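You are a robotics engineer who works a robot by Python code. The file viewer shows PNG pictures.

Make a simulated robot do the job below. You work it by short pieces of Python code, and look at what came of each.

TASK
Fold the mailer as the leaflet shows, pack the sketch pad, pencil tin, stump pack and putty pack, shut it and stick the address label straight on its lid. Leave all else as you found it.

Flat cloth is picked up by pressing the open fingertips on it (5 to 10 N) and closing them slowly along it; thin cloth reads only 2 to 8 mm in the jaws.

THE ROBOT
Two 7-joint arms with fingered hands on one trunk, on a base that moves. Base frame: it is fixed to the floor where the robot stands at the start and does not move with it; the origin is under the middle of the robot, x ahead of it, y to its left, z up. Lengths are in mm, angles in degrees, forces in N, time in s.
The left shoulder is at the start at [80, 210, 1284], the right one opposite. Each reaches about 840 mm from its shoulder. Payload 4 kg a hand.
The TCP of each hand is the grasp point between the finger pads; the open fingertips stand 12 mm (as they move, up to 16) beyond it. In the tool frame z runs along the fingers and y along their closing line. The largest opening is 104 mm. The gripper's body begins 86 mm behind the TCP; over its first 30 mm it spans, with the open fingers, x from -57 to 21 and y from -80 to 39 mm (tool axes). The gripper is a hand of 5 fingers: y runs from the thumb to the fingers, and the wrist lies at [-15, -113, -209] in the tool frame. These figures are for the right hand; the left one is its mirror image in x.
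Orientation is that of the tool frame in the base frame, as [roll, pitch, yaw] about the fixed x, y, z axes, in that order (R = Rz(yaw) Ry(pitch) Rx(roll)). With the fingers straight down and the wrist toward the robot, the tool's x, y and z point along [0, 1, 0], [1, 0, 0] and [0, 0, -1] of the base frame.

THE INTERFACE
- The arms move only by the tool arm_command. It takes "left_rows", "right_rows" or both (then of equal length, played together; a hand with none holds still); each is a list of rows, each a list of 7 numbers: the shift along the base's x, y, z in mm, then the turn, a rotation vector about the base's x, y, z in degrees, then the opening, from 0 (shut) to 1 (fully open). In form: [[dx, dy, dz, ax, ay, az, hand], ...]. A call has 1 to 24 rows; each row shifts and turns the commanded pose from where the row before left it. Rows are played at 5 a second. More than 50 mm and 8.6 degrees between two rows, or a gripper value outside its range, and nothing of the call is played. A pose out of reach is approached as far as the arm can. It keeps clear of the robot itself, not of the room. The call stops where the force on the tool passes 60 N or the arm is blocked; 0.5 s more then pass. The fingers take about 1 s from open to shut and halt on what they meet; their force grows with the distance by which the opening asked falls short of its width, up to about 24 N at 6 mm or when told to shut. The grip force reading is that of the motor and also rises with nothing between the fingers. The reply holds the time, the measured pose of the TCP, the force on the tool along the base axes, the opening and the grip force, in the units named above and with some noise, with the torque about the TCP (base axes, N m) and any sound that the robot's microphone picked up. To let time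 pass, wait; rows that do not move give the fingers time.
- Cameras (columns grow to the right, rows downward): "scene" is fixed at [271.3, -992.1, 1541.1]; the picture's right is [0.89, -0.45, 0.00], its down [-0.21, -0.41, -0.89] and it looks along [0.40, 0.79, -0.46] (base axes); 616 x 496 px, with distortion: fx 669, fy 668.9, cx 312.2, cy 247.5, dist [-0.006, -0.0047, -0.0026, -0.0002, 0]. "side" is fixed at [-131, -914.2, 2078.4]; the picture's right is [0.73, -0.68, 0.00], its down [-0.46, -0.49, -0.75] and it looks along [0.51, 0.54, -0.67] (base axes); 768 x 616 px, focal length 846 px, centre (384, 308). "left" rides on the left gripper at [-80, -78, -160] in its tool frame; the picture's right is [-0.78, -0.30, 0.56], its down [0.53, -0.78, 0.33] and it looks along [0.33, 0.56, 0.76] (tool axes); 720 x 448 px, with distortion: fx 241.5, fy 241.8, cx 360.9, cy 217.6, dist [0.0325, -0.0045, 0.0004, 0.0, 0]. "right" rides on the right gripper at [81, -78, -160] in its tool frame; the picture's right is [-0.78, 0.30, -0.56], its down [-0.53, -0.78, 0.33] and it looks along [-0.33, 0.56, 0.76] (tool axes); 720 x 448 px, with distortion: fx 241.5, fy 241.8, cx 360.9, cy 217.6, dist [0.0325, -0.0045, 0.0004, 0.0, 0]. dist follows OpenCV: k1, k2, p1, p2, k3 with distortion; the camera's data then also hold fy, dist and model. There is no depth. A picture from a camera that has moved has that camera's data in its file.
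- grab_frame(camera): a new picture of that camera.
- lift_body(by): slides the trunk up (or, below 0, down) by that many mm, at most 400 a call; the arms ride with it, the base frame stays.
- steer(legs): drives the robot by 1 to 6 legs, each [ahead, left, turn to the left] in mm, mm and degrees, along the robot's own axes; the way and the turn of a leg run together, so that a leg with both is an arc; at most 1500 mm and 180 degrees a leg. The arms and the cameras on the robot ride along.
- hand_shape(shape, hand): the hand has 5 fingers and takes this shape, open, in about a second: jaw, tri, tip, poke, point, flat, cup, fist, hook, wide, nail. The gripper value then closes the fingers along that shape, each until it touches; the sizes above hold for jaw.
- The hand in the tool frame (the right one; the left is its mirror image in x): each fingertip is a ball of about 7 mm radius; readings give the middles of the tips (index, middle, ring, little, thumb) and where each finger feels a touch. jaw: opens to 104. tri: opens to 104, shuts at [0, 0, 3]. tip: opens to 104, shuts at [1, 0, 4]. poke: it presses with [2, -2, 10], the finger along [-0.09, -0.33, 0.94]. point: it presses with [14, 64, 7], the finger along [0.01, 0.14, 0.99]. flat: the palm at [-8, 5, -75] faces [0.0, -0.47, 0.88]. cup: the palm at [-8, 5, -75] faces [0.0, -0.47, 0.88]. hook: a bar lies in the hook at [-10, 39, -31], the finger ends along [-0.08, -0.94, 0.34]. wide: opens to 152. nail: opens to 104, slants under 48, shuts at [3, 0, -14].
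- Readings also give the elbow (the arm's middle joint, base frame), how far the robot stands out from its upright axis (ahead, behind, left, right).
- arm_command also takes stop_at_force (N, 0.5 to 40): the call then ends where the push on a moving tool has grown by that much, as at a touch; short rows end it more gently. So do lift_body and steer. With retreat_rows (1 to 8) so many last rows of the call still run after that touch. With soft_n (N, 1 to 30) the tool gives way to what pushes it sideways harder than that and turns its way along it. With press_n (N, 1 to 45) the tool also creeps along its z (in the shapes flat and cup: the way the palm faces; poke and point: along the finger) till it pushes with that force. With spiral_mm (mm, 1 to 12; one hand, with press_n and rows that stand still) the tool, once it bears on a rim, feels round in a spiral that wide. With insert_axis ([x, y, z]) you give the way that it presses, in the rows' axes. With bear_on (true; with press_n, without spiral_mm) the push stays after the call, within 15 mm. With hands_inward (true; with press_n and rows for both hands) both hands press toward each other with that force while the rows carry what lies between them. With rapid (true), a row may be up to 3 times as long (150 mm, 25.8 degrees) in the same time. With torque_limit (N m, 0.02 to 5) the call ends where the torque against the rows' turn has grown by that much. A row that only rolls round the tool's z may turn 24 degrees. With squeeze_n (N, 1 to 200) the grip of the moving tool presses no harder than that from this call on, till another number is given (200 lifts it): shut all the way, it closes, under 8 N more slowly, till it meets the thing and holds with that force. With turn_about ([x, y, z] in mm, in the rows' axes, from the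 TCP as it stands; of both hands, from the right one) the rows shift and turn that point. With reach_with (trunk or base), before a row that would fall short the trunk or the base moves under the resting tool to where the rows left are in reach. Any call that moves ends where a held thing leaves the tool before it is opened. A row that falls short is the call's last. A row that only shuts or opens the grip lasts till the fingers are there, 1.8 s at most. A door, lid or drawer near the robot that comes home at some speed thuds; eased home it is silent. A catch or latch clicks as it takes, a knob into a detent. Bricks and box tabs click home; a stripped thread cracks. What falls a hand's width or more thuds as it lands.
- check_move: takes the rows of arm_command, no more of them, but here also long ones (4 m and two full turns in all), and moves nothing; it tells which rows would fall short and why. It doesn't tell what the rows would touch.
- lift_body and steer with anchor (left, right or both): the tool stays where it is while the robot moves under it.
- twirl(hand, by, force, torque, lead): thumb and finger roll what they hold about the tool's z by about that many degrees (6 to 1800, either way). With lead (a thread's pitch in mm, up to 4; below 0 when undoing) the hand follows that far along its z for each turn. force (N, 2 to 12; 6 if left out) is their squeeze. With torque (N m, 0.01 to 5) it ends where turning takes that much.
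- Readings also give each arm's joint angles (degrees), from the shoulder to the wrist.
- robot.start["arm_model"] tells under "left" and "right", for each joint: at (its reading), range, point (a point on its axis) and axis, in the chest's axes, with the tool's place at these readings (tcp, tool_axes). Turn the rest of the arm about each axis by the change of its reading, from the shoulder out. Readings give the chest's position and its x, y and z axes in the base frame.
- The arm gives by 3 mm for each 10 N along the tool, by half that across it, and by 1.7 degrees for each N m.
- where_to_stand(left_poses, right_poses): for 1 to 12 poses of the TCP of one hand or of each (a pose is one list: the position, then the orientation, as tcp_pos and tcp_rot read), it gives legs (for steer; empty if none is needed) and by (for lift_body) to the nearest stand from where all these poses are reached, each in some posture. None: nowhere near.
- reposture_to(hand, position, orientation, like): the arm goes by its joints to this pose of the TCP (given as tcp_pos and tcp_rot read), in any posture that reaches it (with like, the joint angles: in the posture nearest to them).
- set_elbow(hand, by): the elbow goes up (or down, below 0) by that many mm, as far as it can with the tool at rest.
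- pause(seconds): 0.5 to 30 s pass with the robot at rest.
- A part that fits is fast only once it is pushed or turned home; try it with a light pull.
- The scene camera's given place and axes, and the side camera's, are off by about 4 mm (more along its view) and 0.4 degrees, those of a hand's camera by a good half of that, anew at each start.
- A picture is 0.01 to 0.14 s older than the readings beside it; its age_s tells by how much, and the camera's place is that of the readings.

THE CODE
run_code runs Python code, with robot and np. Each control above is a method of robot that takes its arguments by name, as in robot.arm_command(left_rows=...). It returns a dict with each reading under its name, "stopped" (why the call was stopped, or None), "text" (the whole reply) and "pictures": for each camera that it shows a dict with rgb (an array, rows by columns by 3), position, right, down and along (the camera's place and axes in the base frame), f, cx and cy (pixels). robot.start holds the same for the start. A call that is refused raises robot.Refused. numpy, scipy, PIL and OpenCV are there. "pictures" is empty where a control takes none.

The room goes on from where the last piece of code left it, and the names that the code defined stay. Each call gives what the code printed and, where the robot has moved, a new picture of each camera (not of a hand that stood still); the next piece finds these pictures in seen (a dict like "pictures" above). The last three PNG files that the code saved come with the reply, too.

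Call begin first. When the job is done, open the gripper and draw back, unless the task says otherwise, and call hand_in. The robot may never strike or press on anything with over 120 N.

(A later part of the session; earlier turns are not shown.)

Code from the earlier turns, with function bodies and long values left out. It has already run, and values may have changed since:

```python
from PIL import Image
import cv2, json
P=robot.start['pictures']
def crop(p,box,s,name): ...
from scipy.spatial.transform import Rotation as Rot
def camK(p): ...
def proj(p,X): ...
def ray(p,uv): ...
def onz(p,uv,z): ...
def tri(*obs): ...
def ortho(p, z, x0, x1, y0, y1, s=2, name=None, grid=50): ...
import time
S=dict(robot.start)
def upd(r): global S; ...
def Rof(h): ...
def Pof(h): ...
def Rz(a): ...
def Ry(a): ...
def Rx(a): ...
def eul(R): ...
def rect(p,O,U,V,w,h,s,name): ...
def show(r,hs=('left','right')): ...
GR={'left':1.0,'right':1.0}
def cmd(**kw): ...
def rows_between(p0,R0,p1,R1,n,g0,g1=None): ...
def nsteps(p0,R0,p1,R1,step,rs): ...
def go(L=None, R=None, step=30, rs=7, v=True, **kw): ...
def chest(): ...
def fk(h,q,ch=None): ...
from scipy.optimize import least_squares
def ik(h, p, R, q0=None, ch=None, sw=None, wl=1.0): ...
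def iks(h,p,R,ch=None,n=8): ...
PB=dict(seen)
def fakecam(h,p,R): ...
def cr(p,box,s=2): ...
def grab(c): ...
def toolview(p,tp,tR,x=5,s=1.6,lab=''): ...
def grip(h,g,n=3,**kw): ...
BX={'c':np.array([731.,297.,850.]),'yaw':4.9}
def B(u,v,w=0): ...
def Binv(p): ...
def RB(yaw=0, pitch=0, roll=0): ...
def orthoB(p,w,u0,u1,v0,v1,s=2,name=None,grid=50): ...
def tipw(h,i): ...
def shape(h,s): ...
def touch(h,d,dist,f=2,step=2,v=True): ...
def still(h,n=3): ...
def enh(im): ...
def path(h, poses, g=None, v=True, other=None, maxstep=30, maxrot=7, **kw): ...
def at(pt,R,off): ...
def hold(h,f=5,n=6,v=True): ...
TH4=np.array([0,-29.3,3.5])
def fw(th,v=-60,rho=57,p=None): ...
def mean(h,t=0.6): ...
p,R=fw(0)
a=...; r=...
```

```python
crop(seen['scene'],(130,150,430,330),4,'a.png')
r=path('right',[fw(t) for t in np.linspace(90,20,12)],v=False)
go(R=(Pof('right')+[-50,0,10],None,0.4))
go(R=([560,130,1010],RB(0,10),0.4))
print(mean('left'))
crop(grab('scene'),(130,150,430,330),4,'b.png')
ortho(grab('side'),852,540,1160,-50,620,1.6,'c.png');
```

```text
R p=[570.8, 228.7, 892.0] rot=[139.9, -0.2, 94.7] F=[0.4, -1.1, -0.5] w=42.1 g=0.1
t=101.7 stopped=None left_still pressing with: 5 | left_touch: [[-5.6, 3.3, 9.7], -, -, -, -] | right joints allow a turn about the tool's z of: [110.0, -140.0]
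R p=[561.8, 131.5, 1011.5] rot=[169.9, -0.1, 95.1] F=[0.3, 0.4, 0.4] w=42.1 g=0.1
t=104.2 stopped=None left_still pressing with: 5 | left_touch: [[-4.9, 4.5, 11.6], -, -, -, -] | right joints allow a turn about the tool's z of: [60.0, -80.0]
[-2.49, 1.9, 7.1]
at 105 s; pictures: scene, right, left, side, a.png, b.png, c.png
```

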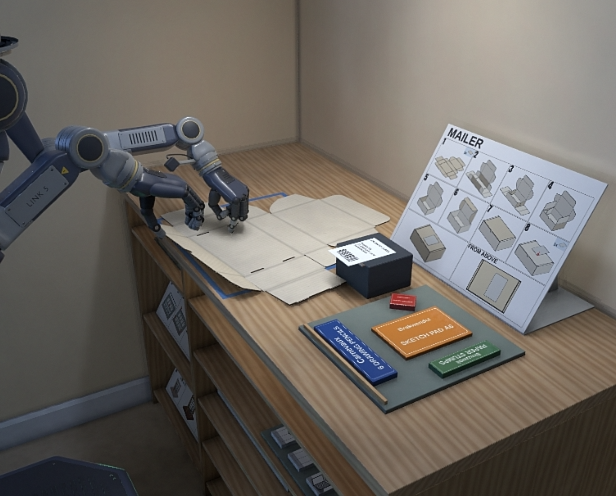

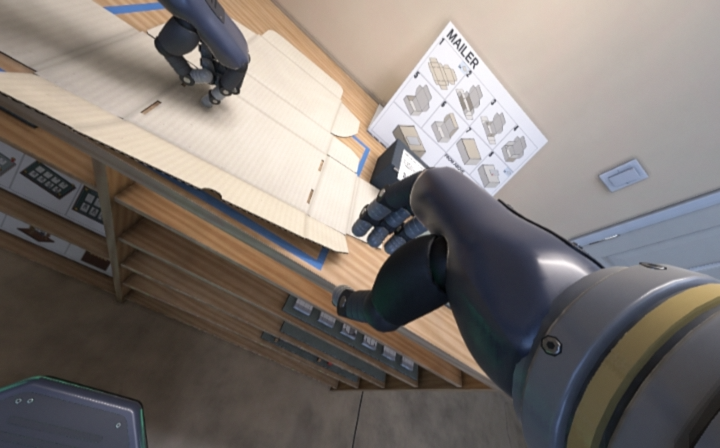

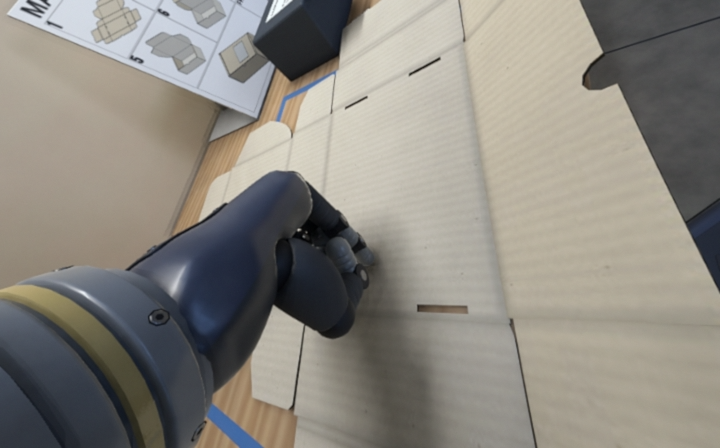

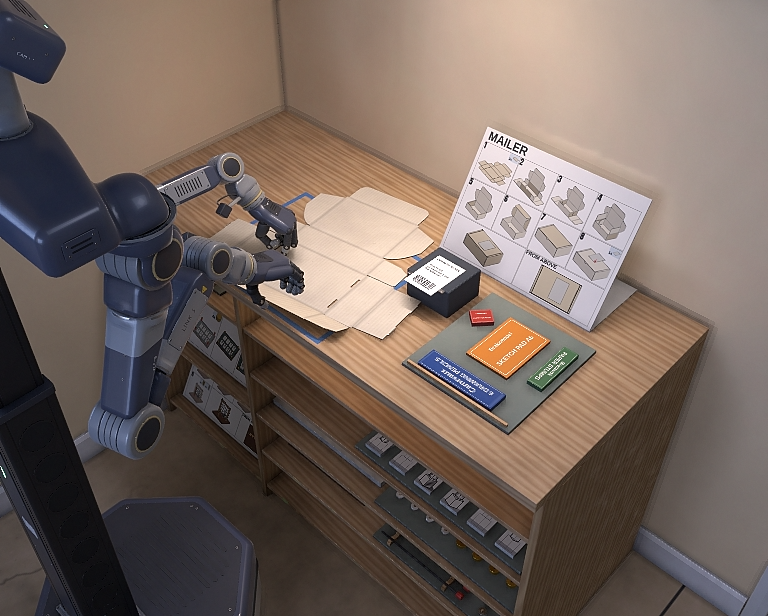

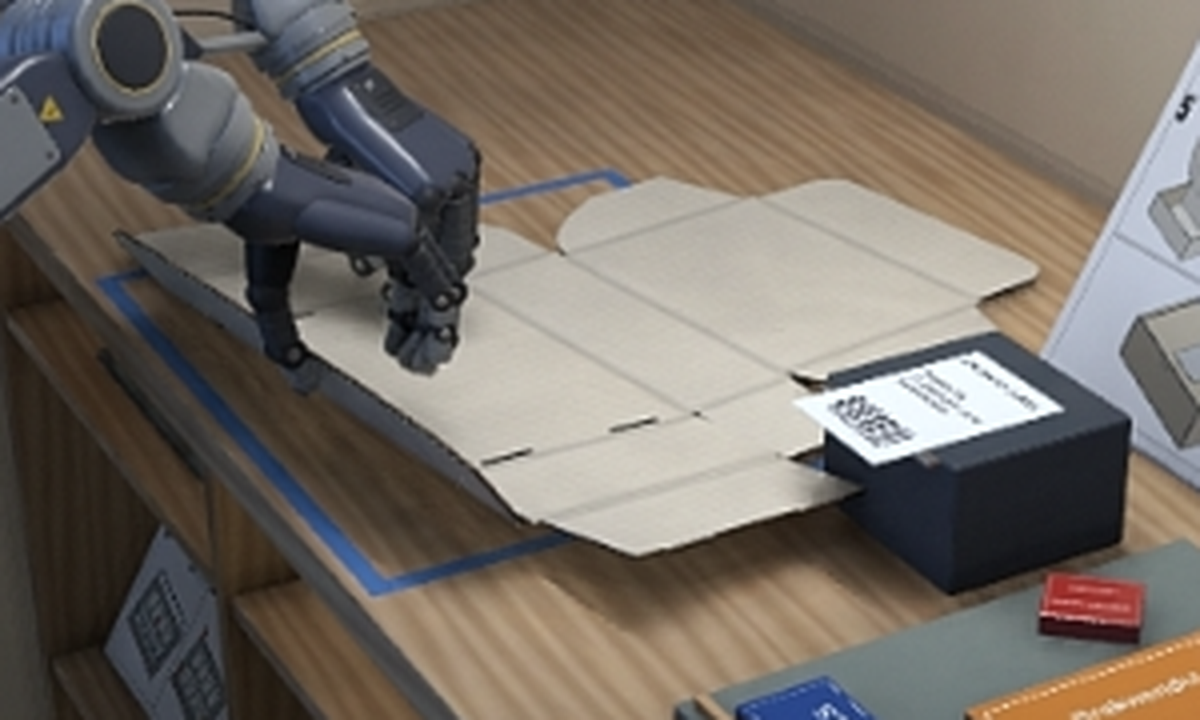

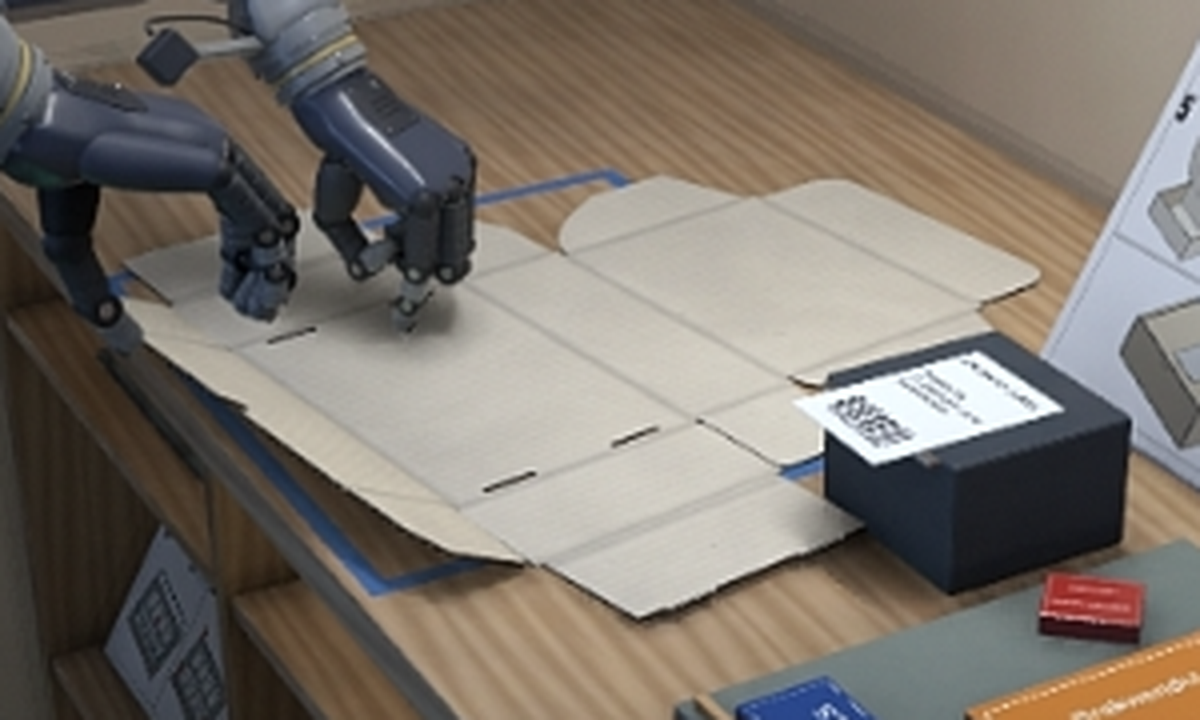

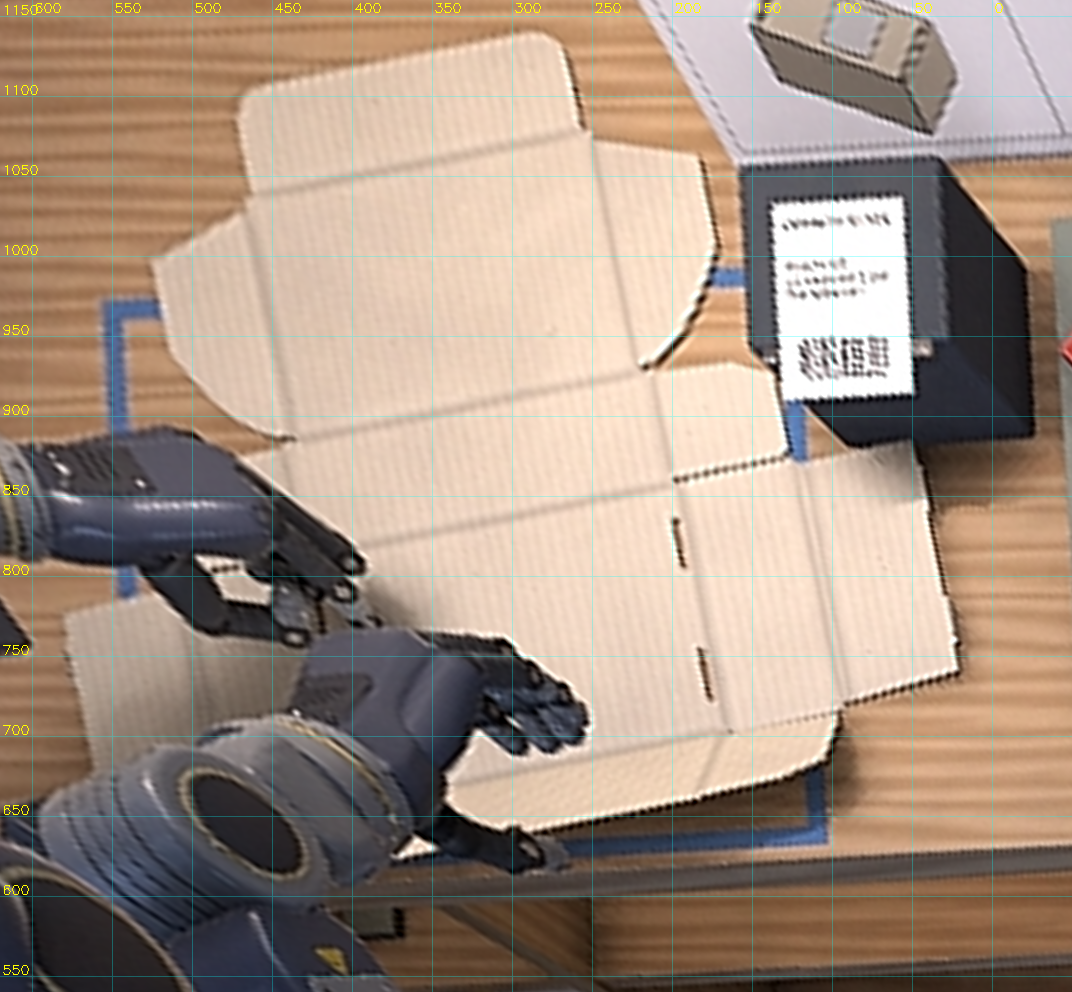

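```python
# --- mailer model
def sidepoly(pts,s): return [(u,s*v) for u,v in pts]
PAN={'base':(None,None,None,[(-79.5,-120.5),(-79.5,120.5),(79.5,120.5),(79.5,-120.5)]),
 'F':('base',(-79.5,0),(0,1,0),[(-79.5,-117.5),(-152.5,-117.5),(-152.5,-10),(-143,-5),(-143,5),(-152.5,10),(-152.5,117.5),(-79.5,117.5)]),
 'K':('base',(79.5,0),(0,-1,0),[(79.5,-117.5),(153.5,-117.5),(153.5,117.5),(79.5,117.5)]),
 'lid':('K',(153.5,0),(0,-1,0),[(153.5,-110.5),(310.5,-110.5),(310.5,110.5),(153.5,110.5)]),
 'T':('lid',(310.5,0),(0,-1,0),[(310.5,-106),(360,-106),(373,-101),(378,-88),(378,88),(373,101),(360,106),(310.5,106)])}
for s,n in ((1,'L'),(-1,'R')):
    PAN['eF'+n]=('F',(0,s*117.5),(s,0,0),sidepoly([(-82.5,117.5),(-82.5,190),(-85,193),(-135,193),(-148,169),(-151.5,117.5)],s))
    PAN['eK'+n]=('K',(0,s*117.5),(s,0,0),sidepoly([(83,117.5),(83,190),(86,193),(137,193),(149,169),(152,117.5)],s))
    PAN['D'+n]=('lid',(0,s*110.5),(s,0,0),sidepoly([(155,110.5),(160,125),(178,147),(200,164),(225,174),(282,174),(303,110.5)],s))
    PAN['S'+n]=('base',(0,s*120.5),(s,0,0),sidepoly([(-81,120.5),(-81,194.5),(81,194.5),(81,120.5)],s))
    PAN['P'+n]=('S'+n,(0,s*194.5),(s,0,0),sidepoly([(-77,194.5),(-77,200.5),(77,200.5),(77,194.5)],s))
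    PAN['I'+n]=('P'+n,(0,s*200.5),(s,0,0),sidepoly([(-77,200.5),(-77,273.5),(-56,273.5),(-55,275.5),(-28,275.5),(-27,273.5),(27,273.5),(28,275.5),(55,275.5),(56,273.5),(77,273.5),(77,200.5)],s))
ANG={k:0. for k in PAN}
def frames(ang=None,bx=None):
    ang=ANG if ang is None else ang; bx=BX if bx is None else bx
    Fr={'base':(Rz(bx['yaw'])@bx.get('tilt',np.eye(3)),bx['c']+np.array([0,0,1.]))}
    for k,(par,hp,ax,poly) in PAN.items():
        if par is None: continue
        Rp,tp=Fr[par]; Ri=Rot.from_rotvec(np.array(ax)*np.radians(ang[k])).as_matrix(); hp=np.array([*hp,0.])
        Fr[k]=(Rp@Ri,tp+Rp@(hp-Ri@hp))
    return Fr
def PP(k,u,v,n=0,ang=None,bx=None):
    R,t=frames(ang,bx)[k]; return R@np.array([u,v,n],float)+t
def polys(ang=None,bx=None,n=0):
    Fr=frames(ang,bx); out={}
    for k in PAN:
        R,t=Fr[k]; out[k]=np.array([[u,v,n] for u,v in PAN[k][3]])@R.T+t
    R,t=Fr['base']
    for a in (1,-1):
        for b in (1,-1): out[f's{a}{b}']=np.array([[a*25.3,b*112.4,1],[a*58.3,b*112.4,1],[a*58.3,b*117,1],[a*25.3,b*117,1]])@R.T+t
    return out
CAL={}
def cal(name,p):
    if name not in CAL: return p
    q=dict(p); q.update(CAL[name]); return q
def G(c): return cal(c,grab(c))
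def overlay(p,box=None,s=2,ang=None,bx=None,only=None,ticks=True,gamma=1.0,pts=None):
    if box is None: box=(0,0,p['rgb'].shape[1],p['rgb'].shape[0])
    im=np.ascontiguousarray(cr(p,box,s))
    if gamma!=1: im=(255*(im/255.)**gamma).astype(np.uint8)
    def px(X): return (proj(p,X)+0.5-np.array(box[:2]))*s-0.5
    for k,po in polys(ang,bx).items():
        if only is not None and k not in only: continue
        Q=np.vstack([np.linspace(po[i],po[(i+1)%len(po)],8) for i in range(len(po))]); uv=px(Q)
        for a,b in zip(uv[:-1],uv[1:]):
            if min(a.min(),b.min())>-5000: cv2.line(im,tuple((a*8).astype(int)),tuple((b*8).astype(int)),(255,0,0),1,cv2.LINE_AA,3)
    if pts is not None:
        for a in px(pts): cv2.circle(im,tuple(a.astype(int)),3,(0,255,0),1)
    if ticks:
        st=20 if s>=3 else 50
        for x in range((box[0]//st+1)*st,box[2],st): c=int((x+0.5-box[0])*s); cv2.line(im,(c,0),(c,6),(0,255,255),1); cv2.putText(im,str(x),(c-12,18),0,0.4,(0,255,255),1)
        for y in range((box[1]//st+1)*st,box[3],st): c=int((y+0.5-box[1])*s); cv2.line(im,(0,c),(6,c),(0,255,255),1); cv2.putText(im,str(y),(8,c+4),0,0.4,(0,255,255),1)
    return im
def save(im,n): Image.fromarray(im).save(n)
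# --- refine fixed cameras on the start pictures (edges of the flat blank)
def gray(im): 
    g=cv2.cvtColor(im,cv2.COLOR_RGB2GRAY).astype(np.float32); return g-cv2.GaussianBlur(g,(0,0),12)
def chroma(im):
    f=im.astype(np.float32); g=(f[...,2]-f[...,0])/(f.sum(2)+30); return g-cv2.GaussianBlur(g,(0,0),12)
ref=ortho(PB['right'],852,560,1130,-40,600,1,None,0)
for nm in ('scene','side'):
    src=PB[nm] if nm=='scene' else P[nm]
    o=ortho(src,852,560,1130,-40,600,1,None,0)
    X=[];UV=[]
    for (u,v) in [(-42,-115),(42,-115),(378,-100),(378,100),(282,174),(155,110),(-77,-274),(77,-274),(-135,-193),(-152,0),(-135,193),(-77,274),(310,110),(310,-110),(137,-193)]:
        w=B(u,v,2); r0=int(round(1130-w[0])); c0=int(round(600-w[1])); hw=22; m=18
        pad=lambda im: cv2.copyMakeBorder(im,60,60,60,60,cv2.BORDER_REPLICATE)
        T=pad(gray(ref))[r0+60-hw:r0+60+hw,c0+60-hw:c0+60+hw]; W=pad(gray(o))[r0+60-hw-m:r0+60+hw+m,c0+60-hw-m:c0+60+hw+m]
        res=cv2.matchTemplate(W,T,cv2.TM_CCOEFF_NORMED); _,mx,_,loc=cv2.minMaxLoc(res)
        d=np.array([-(loc[1]-m),-(loc[0]-m),0.]); print(nm,(u,v),round(mx,2),d[:2],end='; ')
        if mx>0.7: X.append(w);UV.append(proj(src,w+d)[0])
    X=np.array(X);UV=np.array(UV)
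    def mk(x):
        Rm=Rot.from_rotvec(np.radians(x[3:])).as_matrix()
        return {'position':src['position']+x[:3],**{k:Rm@src[k] for k in ('right','down','along')}}
    s=least_squares(lambda x:np.r_[(proj({**src,**mk(x)},X)-UV).ravel()/0.6,x[:3]/4,x[3:]/0.4],np.zeros(6),loss='soft_l1')
    print('\n',s.x.round(2),np.abs(s.fun[:-6]).round(1)); CAL[nm]=mk(s.x)
save(overlay(cal('scene',P['scene']),(130,170,430,330),4),'a.png')
save(overlay(cal('side',P['side']),(170,170,490,370),4),'b.png')
```

```text
scene (-42, -115) 0.92 [-15. -11.]; scene (42, -115) 0.92 [-16. -10.]; scene (378, -100) 0.68 [-18.  -6.]; scene (378, 100) 0.64 [-18. -16.]; scene (282, 174) 0.7 [-18. -13.]; scene (155, 110) 0.79 [-18. -11.]; scene (-77, -274) 0.76 [-14.  -8.]; scene (77, -274) 0.78 [-16.  -7.]; scene (-135, -193) 0.91 [-13.  -9.]; scene (-152, 0) 0.88 [-15. -13.]; scene (-135, 193) 0.37 [-14.   8.]; scene (-77, 274) 0.47 [-4. 13.]; scene (310, 110) 0.74 [-18. -12.]; scene (310, -110) 0.61 [-9. -8.]; scene (137, -193) 0.54 [-1. -7.]; 
 [ 6.04  0.34  2.12  0.15 -0.05 -0.23] [0.2 0.4 0.2 0.2 0.8 0.3 0.5 0.4 0.2 0.1 1.  0.1 0.5 0.1 0.2 0.6 0.7 0.3]
side (-42, -115) 0.86 [-2.  0.]; side (42, -115) 0.87 [-2.  1.]; side (378, -100) 0.76 [-3.  3.]; side (378, 100) 0.91 [-4.  1.]; side (282, 174) 0.95 [-4.  0.]; side (155, 110) 0.9 [-3. -1.]; side (-77, -274) 0.7 [-1.  2.]; side (77, -274) 0.74 [-2.  2.]; side (-135, -193) 0.87 [0. 1.]; side (-152, 0) 0.95 [-1. -1.]; side (-135, 193) 0.75 [-18.  14.]; side (-77, 274) 0.27 [-18. -15.]; side (310, 110) 0.93 [-4.  0.]; side (310, -110) 0.83 [-4.  2.]; side (137, -193) 0.55 [-3.  2.]; 
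 [-3.24 -2.16  0.69  0.09 -0.   -0.18] [ 0.3  0.3  0.1  0.   0.5  0.3  0.   0.1  0.2  0.2  0.8  0.3  0.3  0.4
  0.4  0.   0.8  0.6  1.2  0.  15.3  0.2  0.2  0.3  0.7  0.3]
at 105 s; pictures: a.png, b.png
```

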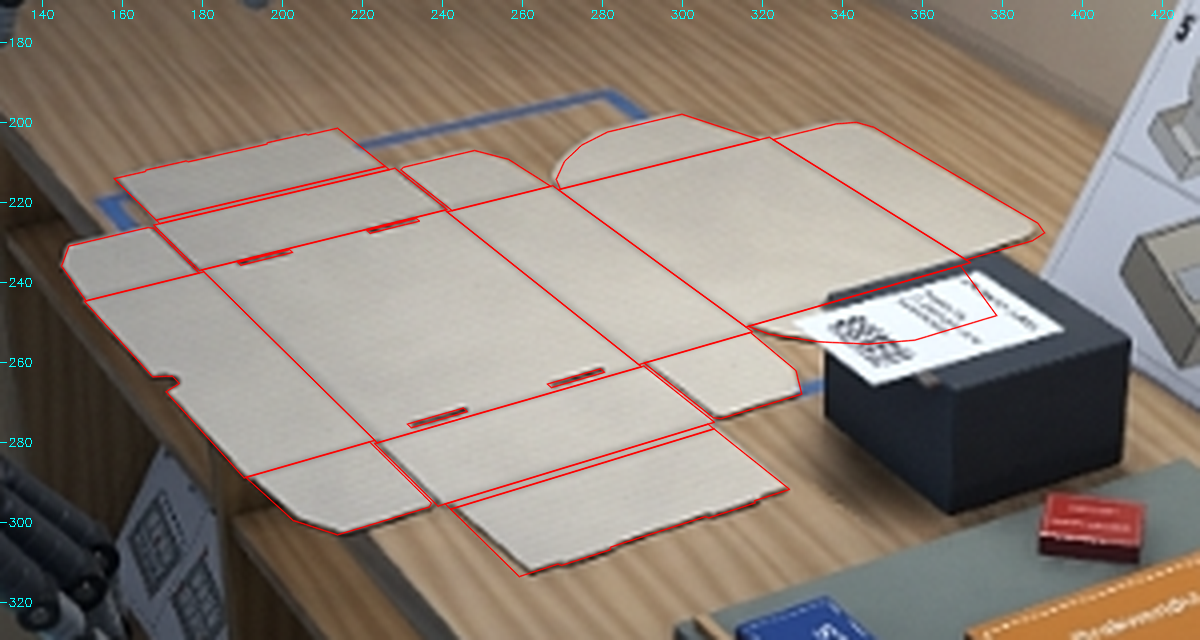

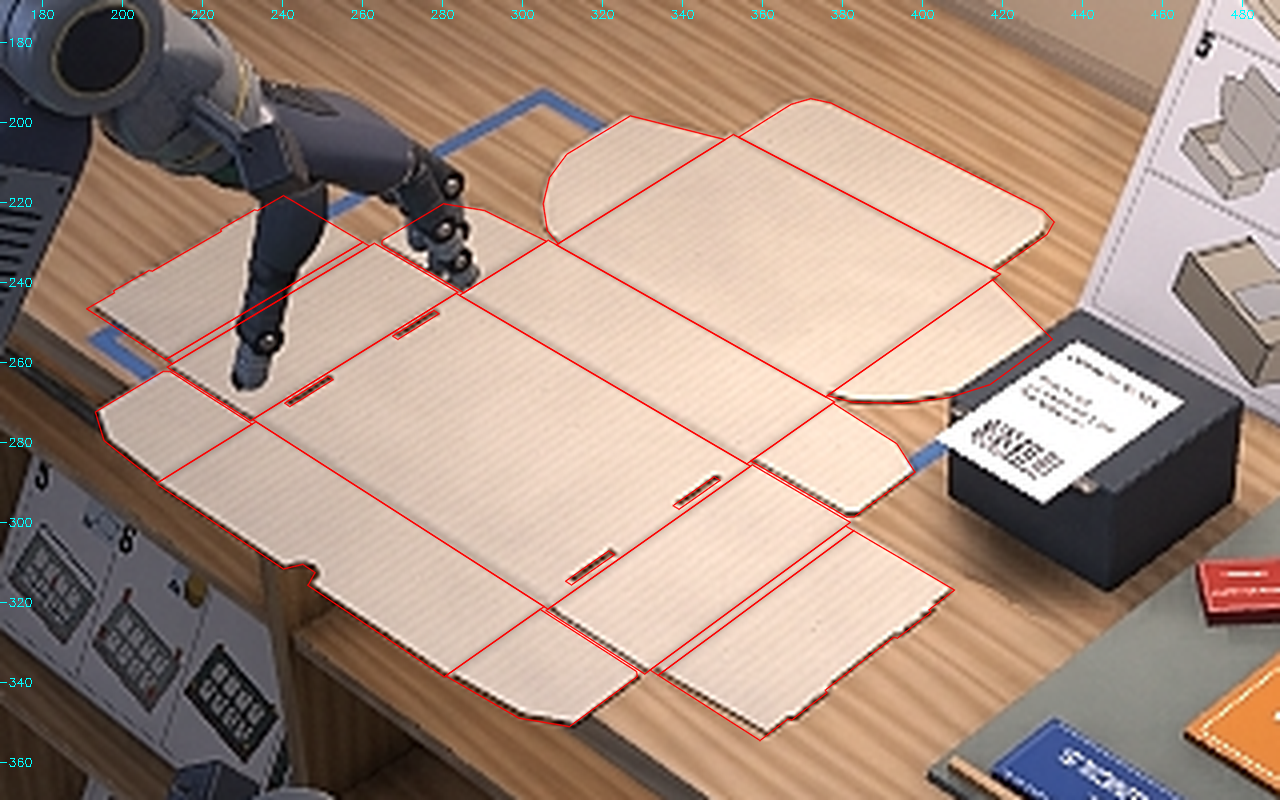

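```python
from scipy.ndimage import map_coordinates
from scipy.optimize import minimize
def prep(p,sig):
    f=np.log(p['rgb'].astype(np.float32)+20)
    ch=np.stack([f.mean(2),(f[...,2]-f[...,0])*1.5],0)
    out=[]
    for c in ch:
        c=cv2.GaussianBlur(c,(0,0),sig); out.append((cv2.Sobel(c,cv2.CV_32F,1,0)/8*sig,cv2.Sobel(c,cv2.CV_32F,0,1)/8*sig))
    g=p['rgb'].astype(np.float32); dark=((g.mean(2)<75)|(g[...,2]>g[...,0]+8)).astype(np.uint8)
    dark=cv2.morphologyEx(dark,cv2.MORPH_OPEN,np.ones((4,4),np.uint8)); dark=cv2.dilate(dark,np.ones((5,5),np.uint8))
    c=cv2.GaussianBlur(ch[0],(0,0),sig); ridge=np.clip(cv2.Laplacian(c,cv2.CV_32F)*sig*sig,0,None)
    return out,dark,ridge
def samples():
    E={}
    for k,(par,hp,ax,poly) in PAN.items():
        pts=[];tg=[];ty=[]
        po=np.array(poly,float)
        for i in range(len(po)):
            a,b=po[i],po[(i+1)%len(po)]; L=np.linalg.norm(b-a)
            if L<7: continue
            def onh(hp,ax): return (abs(a[0]-hp[0])<.1 and abs(b[0]-hp[0])<.1) if ax[1] else (abs(a[1]-hp[1])<.1 and abs(b[1]-hp[1])<.1)
            if par is not None and onh(hp,ax): continue
            cre=any(v[0]==k and onh(v[1],v[2]) for v in PAN.values())
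            n=max(1,int(L/8))
            for t in (np.arange(n)+.5)/n: pts.append([*(a+t*(b-a)),0]); tg.append([*(b-a)/L,0]); ty.append(1 if cre else 0)
        if k=='base':
            for a in (1,-1):
                for b in (1,-1):
                    for u in np.arange(27,58,3.5): pts.append([a*u,b*114.7,1]); tg.append([1,0,0]); ty.append(2)
        if pts: E[k]=(np.array(pts,float),np.array(tg,float),np.array(ty))
    return E
EDG=samples()
from matplotlib.path import Path as MPath
```

```text
Traceback (most recent call last):
  File "code19", line 34, in <module>
    from matplotlib.path import Path as MPath
ModuleNotFoundError: No module named 'matplotlib'
at 105 s; pictures: none, as the robot has not moved
```

```python
def inpoly(pts,po):
    x,y=pts[:,0],pts[:,1]; ins=np.zeros(len(pts),bool)
    for i in range(len(po)):
        (x1,y1),(x2,y2)=po[i],po[(i+1)%len(po)]
        if y1!=y2: ins^=((y1>y)!=(y2>y))&(x<(x2-x1)*(y-y1)/(y2-y1)+x1)
    return ins
def visible(X,c,Fr,own):
    vis=np.ones(len(X),bool); D=c-X; L=np.linalg.norm(D,axis=1)
    for k,(R,t) in Fr.items():
        Xl=(X-t)@R; Dl=D@R
        with np.errstate(all='ignore'): s=-Xl[:,2]/Dl[:,2]
        m=(s*L>4)&(s<1)&(own!=k)
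        if m.any():
            hit=Xl[m,:2]+s[m,None]*Dl[m,:2]; idx=np.where(m)[0]; vis[idx[inpoly(hit,PAN[k][3])]]=False
    return vis
def allpts(ang,bx):
    Fr=frames(ang,bx)
    X=np.vstack([EDG[k][0]@Fr[k][0].T+Fr[k][1] for k in EDG]); T=np.vstack([EDG[k][1]@Fr[k][0].T for k in EDG])
    return Fr,X,T
OWN=np.concatenate([[k]*len(EDG[k][0]) for k in EDG]); TY=np.concatenate([EDG[k][2] for k in EDG])
def score(cams,pre,ang,bx,vis=None,sel=None):
    Fr,X,T=allpts(ang,bx); tot=0
    for i,(p,(gr,dark,ridge)) in enumerate(zip(cams,pre)):
        m=visible(X,p['position'],Fr,OWN) if vis is None else vis[i].copy()
        if sel is not None: m&=sel
        uv=proj(p,X[m]); t=proj(p,X[m]+T[m])-uv; t/=np.linalg.norm(t,axis=1)[:,None]+1e-9
        co=[uv[:,1],uv[:,0]]; f=lambda a,o=1:map_coordinates(a,co,order=o,cval=0)
        e=np.sqrt(sum((f(gx)*-t[:,1]+f(gy)*t[:,0])**2 for gx,gy in gr)); rg=f(ridge); ty=TY[m]
        e=np.where(ty==0,np.maximum(e,rg*0.7),np.where(ty==1,np.maximum(e*0.7,rg*2),rg*1.5))
        tot+=(np.tanh(e/0.09)*(1-f(dark,0))).sum()
    return tot
def desc(keys):
    s=set(keys)
    for k,v in PAN.items():
        if v[0] in s: s.add(k)
    return s
def fit(cams,pose=True,scan={},free=(),span=(8,8,2),verbose=True,use=None):
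    def unpack(x):
        bx=dict(BX); ang=dict(ANG); j=0
        if pose: bx['c']=BX['c']+[x[0],x[1],0]; bx['yaw']=BX['yaw']+x[2]/3; j=3
        for i,k in enumerate(free): ang[k]=ANG[k]+x[j+i]
        return ang,bx
    usel=np.ones(len(OWN),bool) if use is None else np.isin(OWN,list(use))
    pre=[prep(p,1.5) for p in cams]
    if pose and span:
        pre3=[prep(p,2.5) for p in cams]
        Fr,X,T=allpts(ANG,BX); vis=[visible(X,p['position'],Fr,OWN) for p in cams]
        sel=usel&~np.isin(OWN,list(desc(scan)))
        best=max(((score(cams,pre3,ANG,{**BX,'c':BX['c']+[a,b,0],'yaw':BX['yaw']+c},vis,sel),a,b,c) for a in np.arange(-span[0],span[0]+.1,4) for b in np.arange(-span[1],span[1]+.1,4) for c in np.arange(-span[2],span[2]+.1,1)))
        BX['c']=BX['c']+[best[1],best[2],0]; BX['yaw']+=best[3]
    for k,(a,b) in scan.items():
        sel=np.isin(OWN,list(desc([k])-desc([kk for kk in scan if kk!=k and kk in desc([k])])))
        aa=np.arange(a,b+.1,1.5); sc=[score(cams,pre,{**ANG,k:t},BX,None,sel) for t in aa]; ANG[k]=float(aa[np.argmax(sc)])
    free=list(free)+[k for k in scan if k not in free]
    n=(3 if pose else 0)+len(free)
    for sig in (1.5,0.9):
        pre=[prep(p,sig) for p in cams]; Fr,X,T=allpts(ANG,BX); vis=[visible(X,p['position'],Fr,OWN) for p in cams]
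        x=np.zeros(n); f=lambda x:score(cams,pre,*unpack(x),vis,usel); b=f(x)
        for st in (2,1,0.5):
            for it in range(4):
                imp=False
                for i in range(n):
                    for sg in (1,-1):
                        y=x.copy(); y[i]+=sg*st; v=f(y)
                        if v>b: b,x,imp=v,y,True; break
                if not imp: break
        ang,bx=unpack(x); ANG.update(ang); BX.update(bx)
    if verbose: print('box',BX['c'].round(1),round(BX['yaw'],2),{k:round(v) for k,v in ANG.items() if abs(v)>0.5},'score',round(b))
BX['c']=np.array([755.,305,850]); BX['yaw']=11
C={c:G(c) for c in ('scene','side','left','right')}
t0=time.time(); fit(list(C.values()),scan={'F':(0,60)},span=(12,12,2)); print(time.time()-t0)
def bbox(p,m=12):
    uv=proj(p,np.vstack(list(polys().values()))); uv=uv[uv[:,0]>-5000]; H,W=p['rgb'].shape[:2]
    return (int(max(0,uv[:,0].min()-m)),int(max(0,uv[:,1].min()-m)),int(min(W,uv[:,0].max()+m)),int(min(H,uv[:,1].max()+m)))
def sheet(cs,name='a.png',H=440,cols=2,ov=True,gamma=0.85):
    ims=[]
    for p in cs:
        b=bbox(p); s=min(H/(b[3]-b[1]),H*1.6/(b[2]-b[0])); im=overlay(p,b,s,only=None if ov else [],gamma=gamma)
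        cv=np.zeros((H,int(H*1.6),3),np.uint8); cv[:im.shape[0],:im.shape[1]]=im[:H,:int(H*1.6)]; ims.append(cv)
    while len(ims)%cols: ims.append(ims[0]*0)
    save(np.vstack([np.hstack(ims[i:i+cols]) for i in range(0,len(ims),cols)]),name)
sheet(C.values())
```

```text
box [757.5 298.5 850. ] 11.17 {'F': 32} score 943
4.912495851516724
at 105 s; pictures: a.png
```

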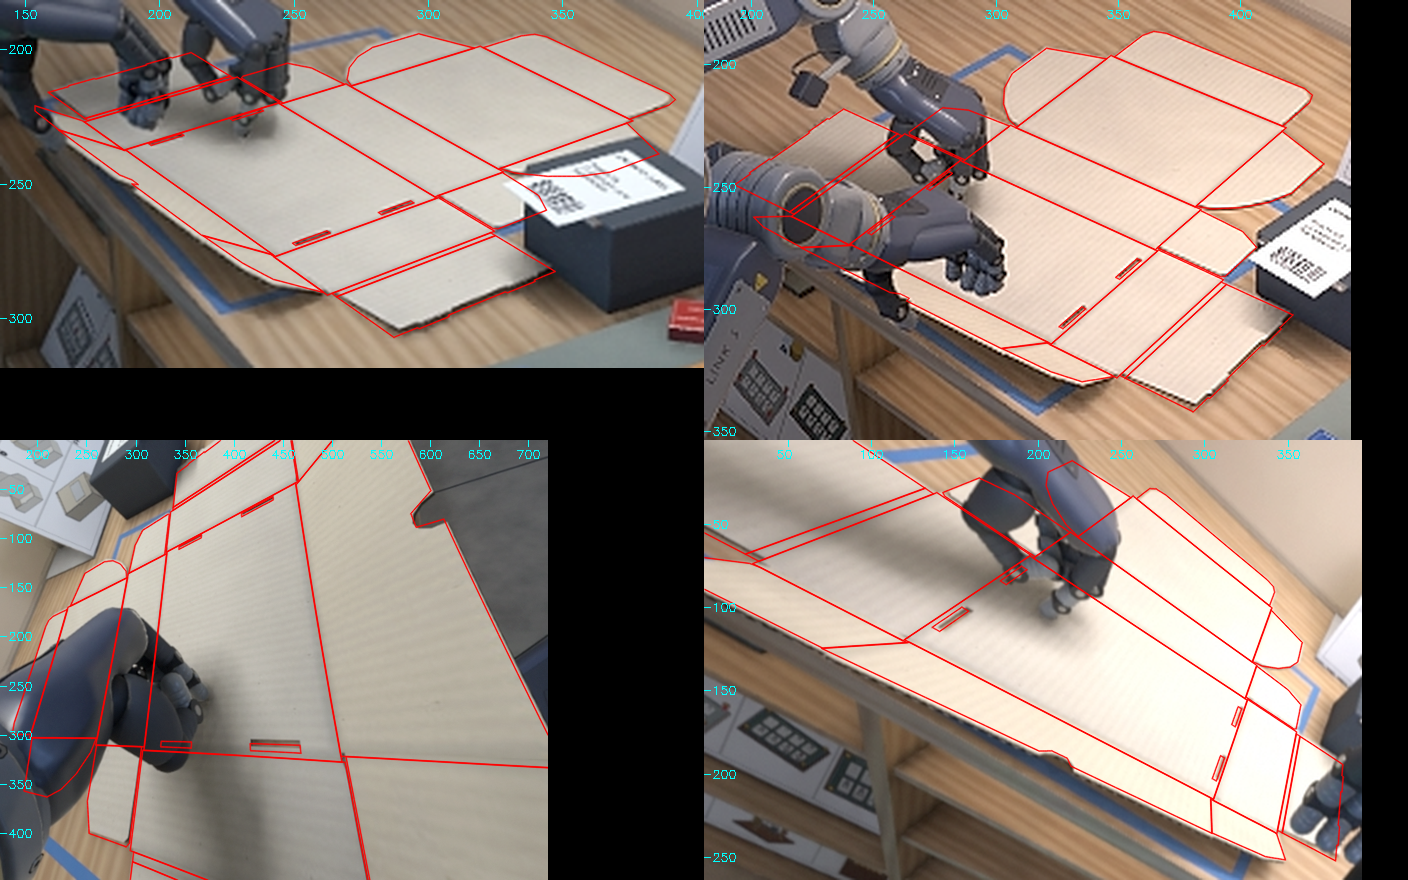

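```python
SH={'left':'poke','right':'jaw'}
def shape(h,s):
    r=upd(robot.hand_shape(shape=s,hand=h)); GR[h]=1.0; SH[h]=s; return r
def chain(pts,rs,lab,out):
    for i in range(len(pts)-1):
        a,b=np.array(pts[i],float),np.array(pts[i+1],float); n=max(2,int(np.linalg.norm(b-a)/(0.7*min(rs[i],rs[i+1])))+1)
        for t in np.linspace(0,1,n): out.append((*(a+t*(b-a)),rs[i]+t*(rs[i+1]-rs[i]),lab))
def handmodel(h,sh,g):
    o=[]; I=lambda *v: float(np.interp(g,[0,0.15,0.4,1],v))
    MCP=[(9,30,-78),(-10,33,-82),(-28,30,-82),(-45,22,-84)]
    curl=lambda i,x: chain([MCP[i],(x,30,-38),(x,4,-34),(x,-5,-50)],[10,9,8,7],'curl',o)
    if sh in('jaw','tip','tri'):
        chain([(3,-27,-92),(2,I(-25,-35,-40,-50),-50),(1,I(-12,-32,-38,-58),-14),(0,I(-4,-16,-29,-60),3)],[14,11,9,7],'thumb',o)
        chain([MCP[0],(7,I(26,38,42,44),-29),(6,I(17,25,38,53),-5),(6 if sh=='jaw' else 0,I(7,15,29,59),4)],[10,9,8,7],'index',o)
        for i,(x,dz,dy) in enumerate([(-11,0,0),(-27.5,-4,0),(-43,-16,1)],1):
            if sh=='jaw' or (sh=='tri' and i==1): chain([MCP[i],(x,I(33,42,50,60)-(8 if i==3 else 0),-38+dz*0.6),(x,I(17,26,39,62),-10+dz),(x,I(5,15,29,59)+dy,4+dz)],[10,9,8,7],['','middle','ring','little'][i],o)
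            else: curl(i,x)
    elif sh=='wide':
        w=7+g*76
        chain([(3,-27,-92),(2,-25-w*0.45,-55),(1,-w*0.9-8,-28),(0,-w,-13)],[14,11,9,7],'thumb',o)
        for i,(x,dz) in enumerate([(6,0),(-11,0),(-27.5,-4),(-43,-16)]): chain([MCP[i],(x,30+w*0.4,-42+dz*0.6),(x,w*0.9+8,-24+dz),(x,w+2,-13+dz)],[10,9,8,7],['index','middle','ring','little'][i],o)
    elif sh=='nail':
        w=7+g*52
        chain([(3,-27,-92),(2,-43,-55),(1,-w-22,-19),(1,-w,-14)],[14,11,8,7],'thumb',o)
        chain([MCP[0],(5,w+26,-39),(3,w+17,-19),(1,w,-14)],[10,9,8,7],'index',o)
        for i,x in enumerate((-10,-26,-40),1): curl(i,x)
    elif sh=='point':
        chain([(3,-27,-92),(10,-15,-50),(15,9,-17),(18,31,-27)],[14,11,9,7],'thumb',o)
        chain([MCP[0],(11,55,-33),(12,61,-10),(13,64,0)],[10,9,8,7],'index',o)
        for i,x in enumerate((-10,-26,-40),1): curl(i,x)
    elif sh=='poke':
        chain([(3,-27,-92),(5,-43,-50),(8,-24,-24),(8,-3,-42)],[14,11,9,7],'thumb',o)
        chain([MCP[0],(5,14,-30),(3,6,-8),(2,1,3)],[10,9,8,7],'index',o)
        for i,x in enumerate((-10,-26,-40),1): curl(i,x)
    elif sh=='flat':
        chain([(3,-27,-92),(22,10,-68),(33,38,-55),(40,57,-47)],[14,11,9,7],'thumb',o)
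        for i,t in enumerate([(11,96,-24),(-11,106,-19),(-34,97,-24),(-55,77,-36)]): chain([MCP[i],t],[10,7],['index','middle','ring','little'][i],o)
    for x in (0,-18,-38): chain([(x,-42,-113),(x,-10,-101),(x,22,-84)],[19,18,15],'palm',o)
    chain([(-15,-66,-146),(-15,-113,-209)],[36,48],'wrist',o)
    chain([(10,-85,-170),(81,-80,-163)],[10,10],'cam',o); o.append((81,-82,-166,24,'cam'))
    A=np.array([a[:4] for a in o]); lab=np.array([a[4] for a in o])
    if h=='left': A[:,0]*=-1
    return A,lab
def hw(h,p,R,g=None,sh=None):
    A,lab=handmodel(h,SH[h] if sh is None else sh,GR[h] if g is None else g)
    return A[:,:3]@R.T+p,A[:,3],lab
def hh(a,b):
    d=np.linalg.norm(a[0][:,None]-b[0][None],axis=2)-a[1][:,None]-b[1][None]; i,j=np.unravel_index(d.argmin(),d.shape)
    return round(float(d[i,j]),1),str(a[2][i]),str(b[2][j])
def pdist(X,k,Fr):
    R,t=Fr[k]; L=(X-t)@R; po=np.array(PAN[k][3],float); ins=inpoly(L[:,:2],PAN[k][3]); dm=np.full(len(X),1e9)
    for i in range(len(po)):
        a,b=po[i],po[(i+1)%len(po)]; s=np.clip((L[:,:2]-a)@(b-a)/((b-a)@(b-a)),0,1); dm=np.minimum(dm,np.linalg.norm(L[:,:2]-a-s[:,None]*(b-a),axis=1))
    return np.hypot(np.where(ins,0,dm),L[:,2])-1
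def hp(a,ang=None,lim=12):
    Fr=frames({**ANG,**(ang or {})}); out=[]
    for k in PAN:
        d=pdist(a[0],k,Fr)-a[1]
        for l in np.unique(a[2][d<lim]): out.append((round(float(d[a[2]==l].min())),k,str(l)))
    d=a[0][:,2]-a[1]-850; i=d.argmin()
    if d[i]<lim: out.append((round(float(d[i])),'table',str(a[2][i])))
    return ' '.join(f'{k}/{l}:{d}' for d,k,l in sorted(out)[:9])
def cur(h): return hw(h,Pof(h),Rof(h))
go(L=(Pof('left')+[0,0,50],None),v=False)
shape('left','jaw')
go(R=([540,60,1030],RB(0,10),0.4),v=False)
pL,RL=B(-20,20,22),RB(-90)
print(ik('left',pL,RL),hp(hw('left',pL,RL)))
go(L=(pL+[0,0,30],RL),v=False); go(L=(pL,RL),v=False)
touch('left',(0,0,-1),16,3,1.5); print(S['left_joint angles'],S['left_elbow'])
```

```text
(array([ 18.6,  64.6, -98.2,  50.2, 111.2, -46.8, -66.8]), 0.0, 48.2, array([ 497.,  595., 1189.])) base/index:9 base/middle:9 base/thumb:10 table/index:11
L p=[734.6, 315.2, 865.0] rot=[179.5, 0.1, 11.1] F=[0.1, 0.1, 0.4] w=102.1 g=0.1
t=112.0 stopped=stopped in row 9 (left hand): the force on the tool changed by as much as was asked; the commanded pose now lies on the row's line, as far along as the tool got left joints allow a turn about the tool's z of: [40.0, -170.0] | stopped in row 9 (left hand): the force on the tool changed by as much as was asked; the commanded pose now lies on the row's line, as far along as the tool got
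[-5.7, 39.0, -7.4, 48.5, 41.0, -76.7, -76.8] [428.9, 472.0, 1068.8]
at 112 s; pictures: scene, right, left, side
```

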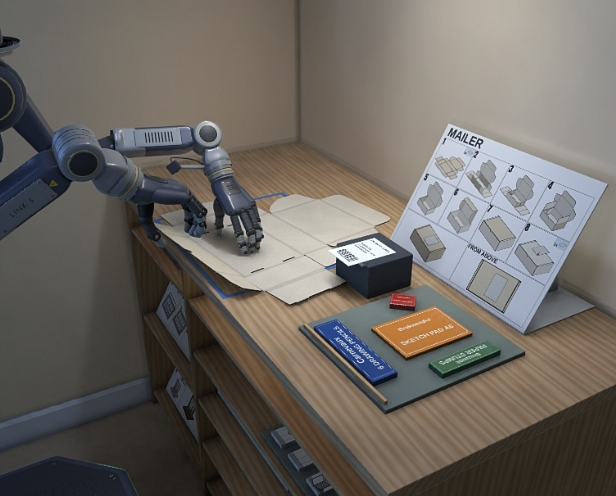

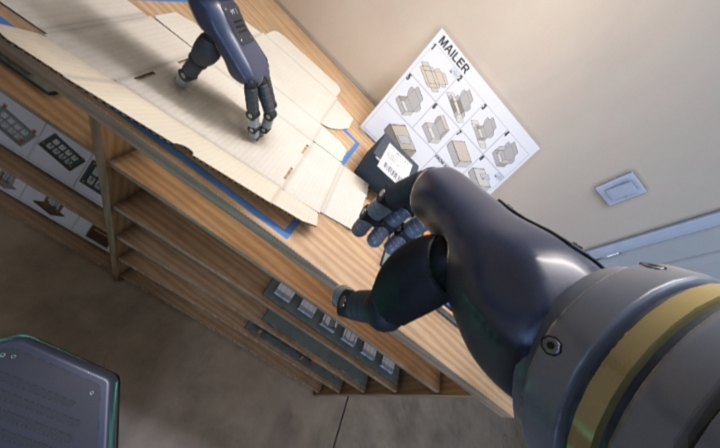

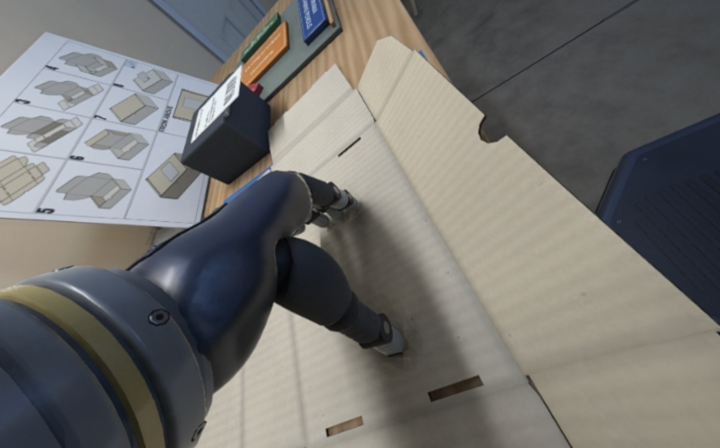

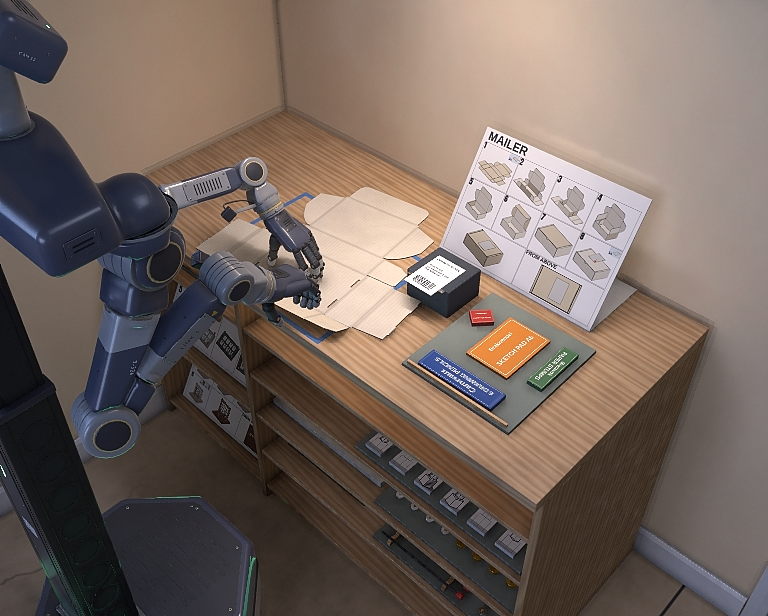

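```python
def drag(h,c,yaw,f=7,step=4):
    dy=yaw-BX['yaw']; p0=Pof(h); c=np.array([c[0],c[1],850.])
    p1=c+Rz(dy)@(p0-BX['c']); n=int(max(np.linalg.norm(p1-p0)/step,abs(dy)/1.2,2))+1
    rows=[[0,0,0,0,0,0,GR[h]]]*4+[[*((p1-p0)[:2]/n).tolist(),0,0,0,dy/n,GR[h]]]*n+[[0,0,0,0,0,0,GR[h]]]*2
    for i in range(0,len(rows),24):
        r=cmd(**{h+'_rows':rows[i:i+24]},press_n=f)
    show(r,(h,)); BX['c']=c; BX['yaw']=yaw
def look(cs=('scene','side','left','right')):
    global C
    C={c:G(c) for c in cs}; return list(C.values())
drag('left',(735,325),4.0)
print(S['left_fingertips'])
fit(look(),free=['F'],span=(16,16,4)); sheet(C.values(),H=330)
```

```text
L p=[716.7, 341.3, 862.7] rot=[178.6, -0.7, 4.2] F=[2.2, -2.4, 7.5] w=102.0 g=0.1
t=115.3 stopped=None left_mean force: [2.05, -2.38, 8.02] | left_touch: [-, [8.1, 62.2, 12.2], -, -, [-0.5, -59.6, 9.2]] | right_mean force: [0.4, -0.02, -0.23] | left joints allow a turn about the tool's z of: [40.0, -200.0]
[[-5.7, 59.1, 3.5], [10.9, 59.1, 4.5], [26.9, 60.0, 0.2], [42.4, 55.7, -17.9], [-0.2, -59.5, 2.3]]
box [758. 299. 850.] 11.33 {'F': 31} score 866
at 115 s; pictures: scene, left, side, a.png
```

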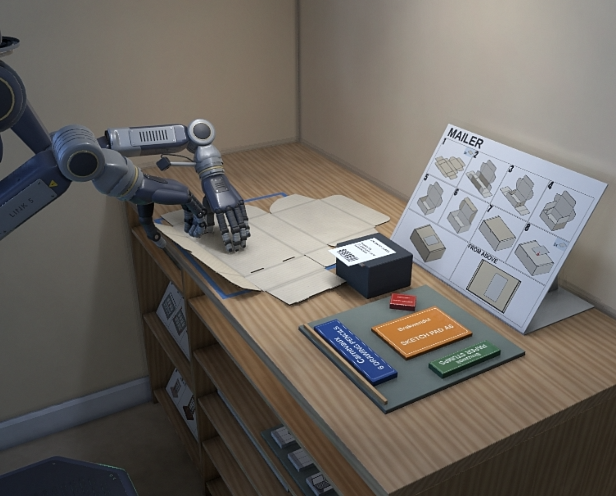

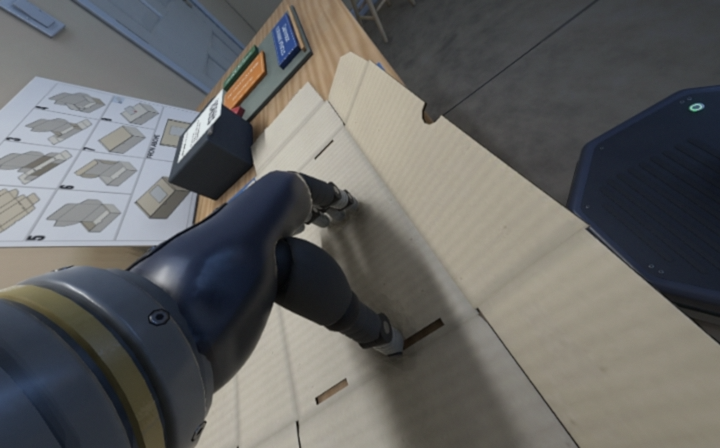

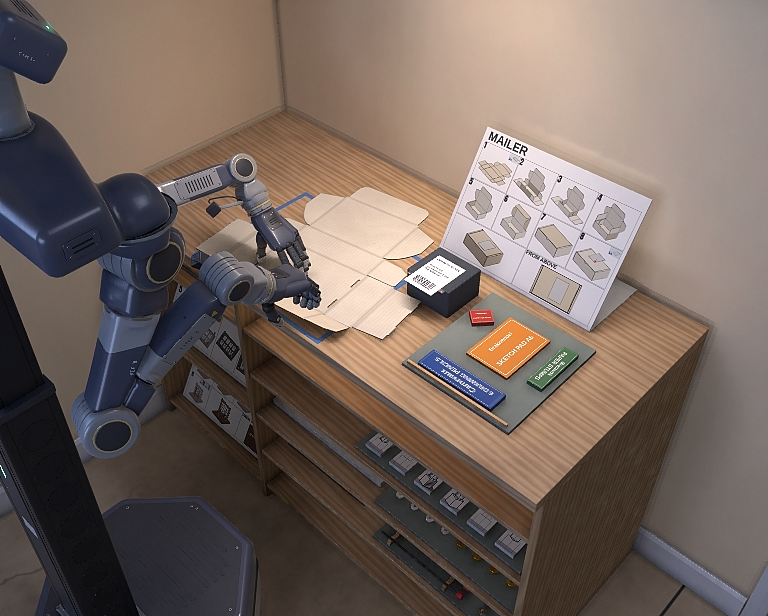

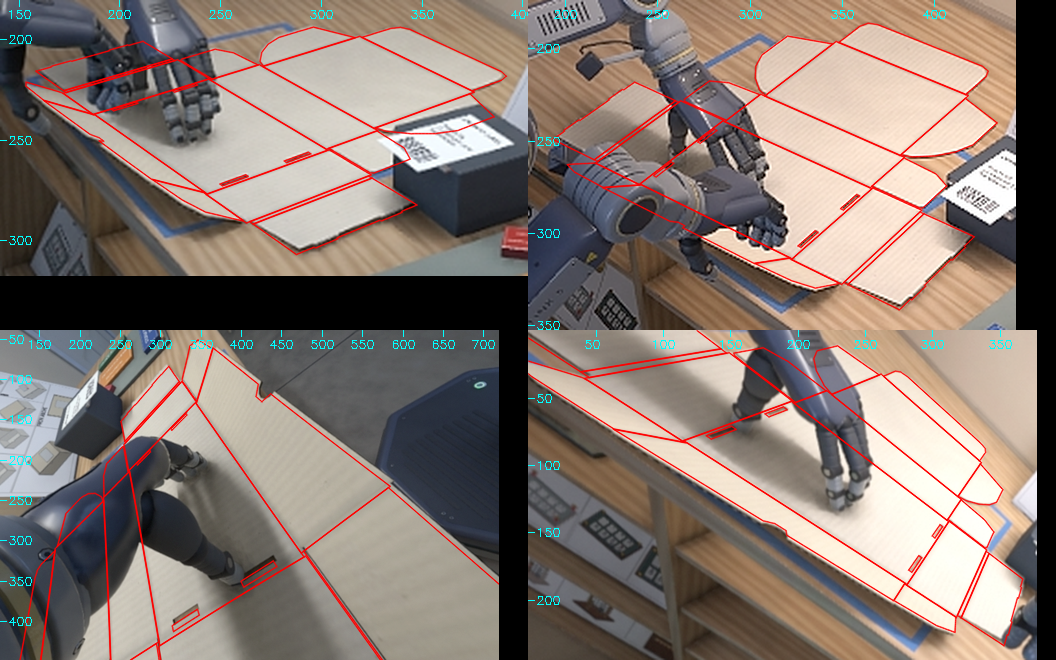

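```python
go(L=(Pof('left')+[0,30,70],None),v=False)
pg=PP('F',-79.5-55,-35); Rg=RB(0,45)
for g in (0.2,0): print(hp(hw('right',pg,Rg,g)))
pre=pg-Rg[:,2]*45
print(hp(hw('right',pre,Rg,0.2)),hh(hw('right',pg,Rg,0.2),cur('left')))
go(R=(pre+[-30,-20,30],Rg,0.2),v=False)
go(R=(PP('F',-79.5-55-40,-35),Rg,0.2),v=False)
go(R=(pg,Rg,0.2),step=10)
r=grip('right',0,6,squeeze_n=15); show(r,('right',)); print(S['right_fingertips'])
```

```text
table/thumb:7 F/index:8 F/middle:8 F/ring:9 F/thumb:11
F/middle:-4 F/ring:-3 F/thumb:-3 F/index:-2 F/little:1
 (75.2, 'index', 'index')
R p=[640.7, 240.7, 880.5] rot=[134.9, -0.2, 101.1] F=[0.5, -0.3, 0.5] w=19.8 g=0.0
t=121.3 stopped=None right joints allow a turn about the tool's z of: [0.0, -20.0]
R p=[640.7, 240.8, 880.5] rot=[134.8, 0.0, 101.3] F=[-1.0, 0.0, -0.6] w=0.0 g=15.0
t=123.2 stopped=None left_mean force: [-0.03, 0.06, -0.06] | right_mean force: [-0.03, 0.11, 0.0] | right_touch: [[5.3, -1.4, 3.7], [-9.6, -0.9, 4.7], [-28.4, -1.3, 2.1], -, [0.0, -6.2, 0.0]] | right joints allow a turn about the tool's z of: [0.0, -20.0]
[[5.2, 3.5, 2.7], [-10.4, 3.8, 4.0], [-27.0, 2.9, 1.3], [-43.4, 2.6, -12.5], [-0.3, -10.5, 2.9]]
at 123 s; pictures: scene, right, left, side
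```

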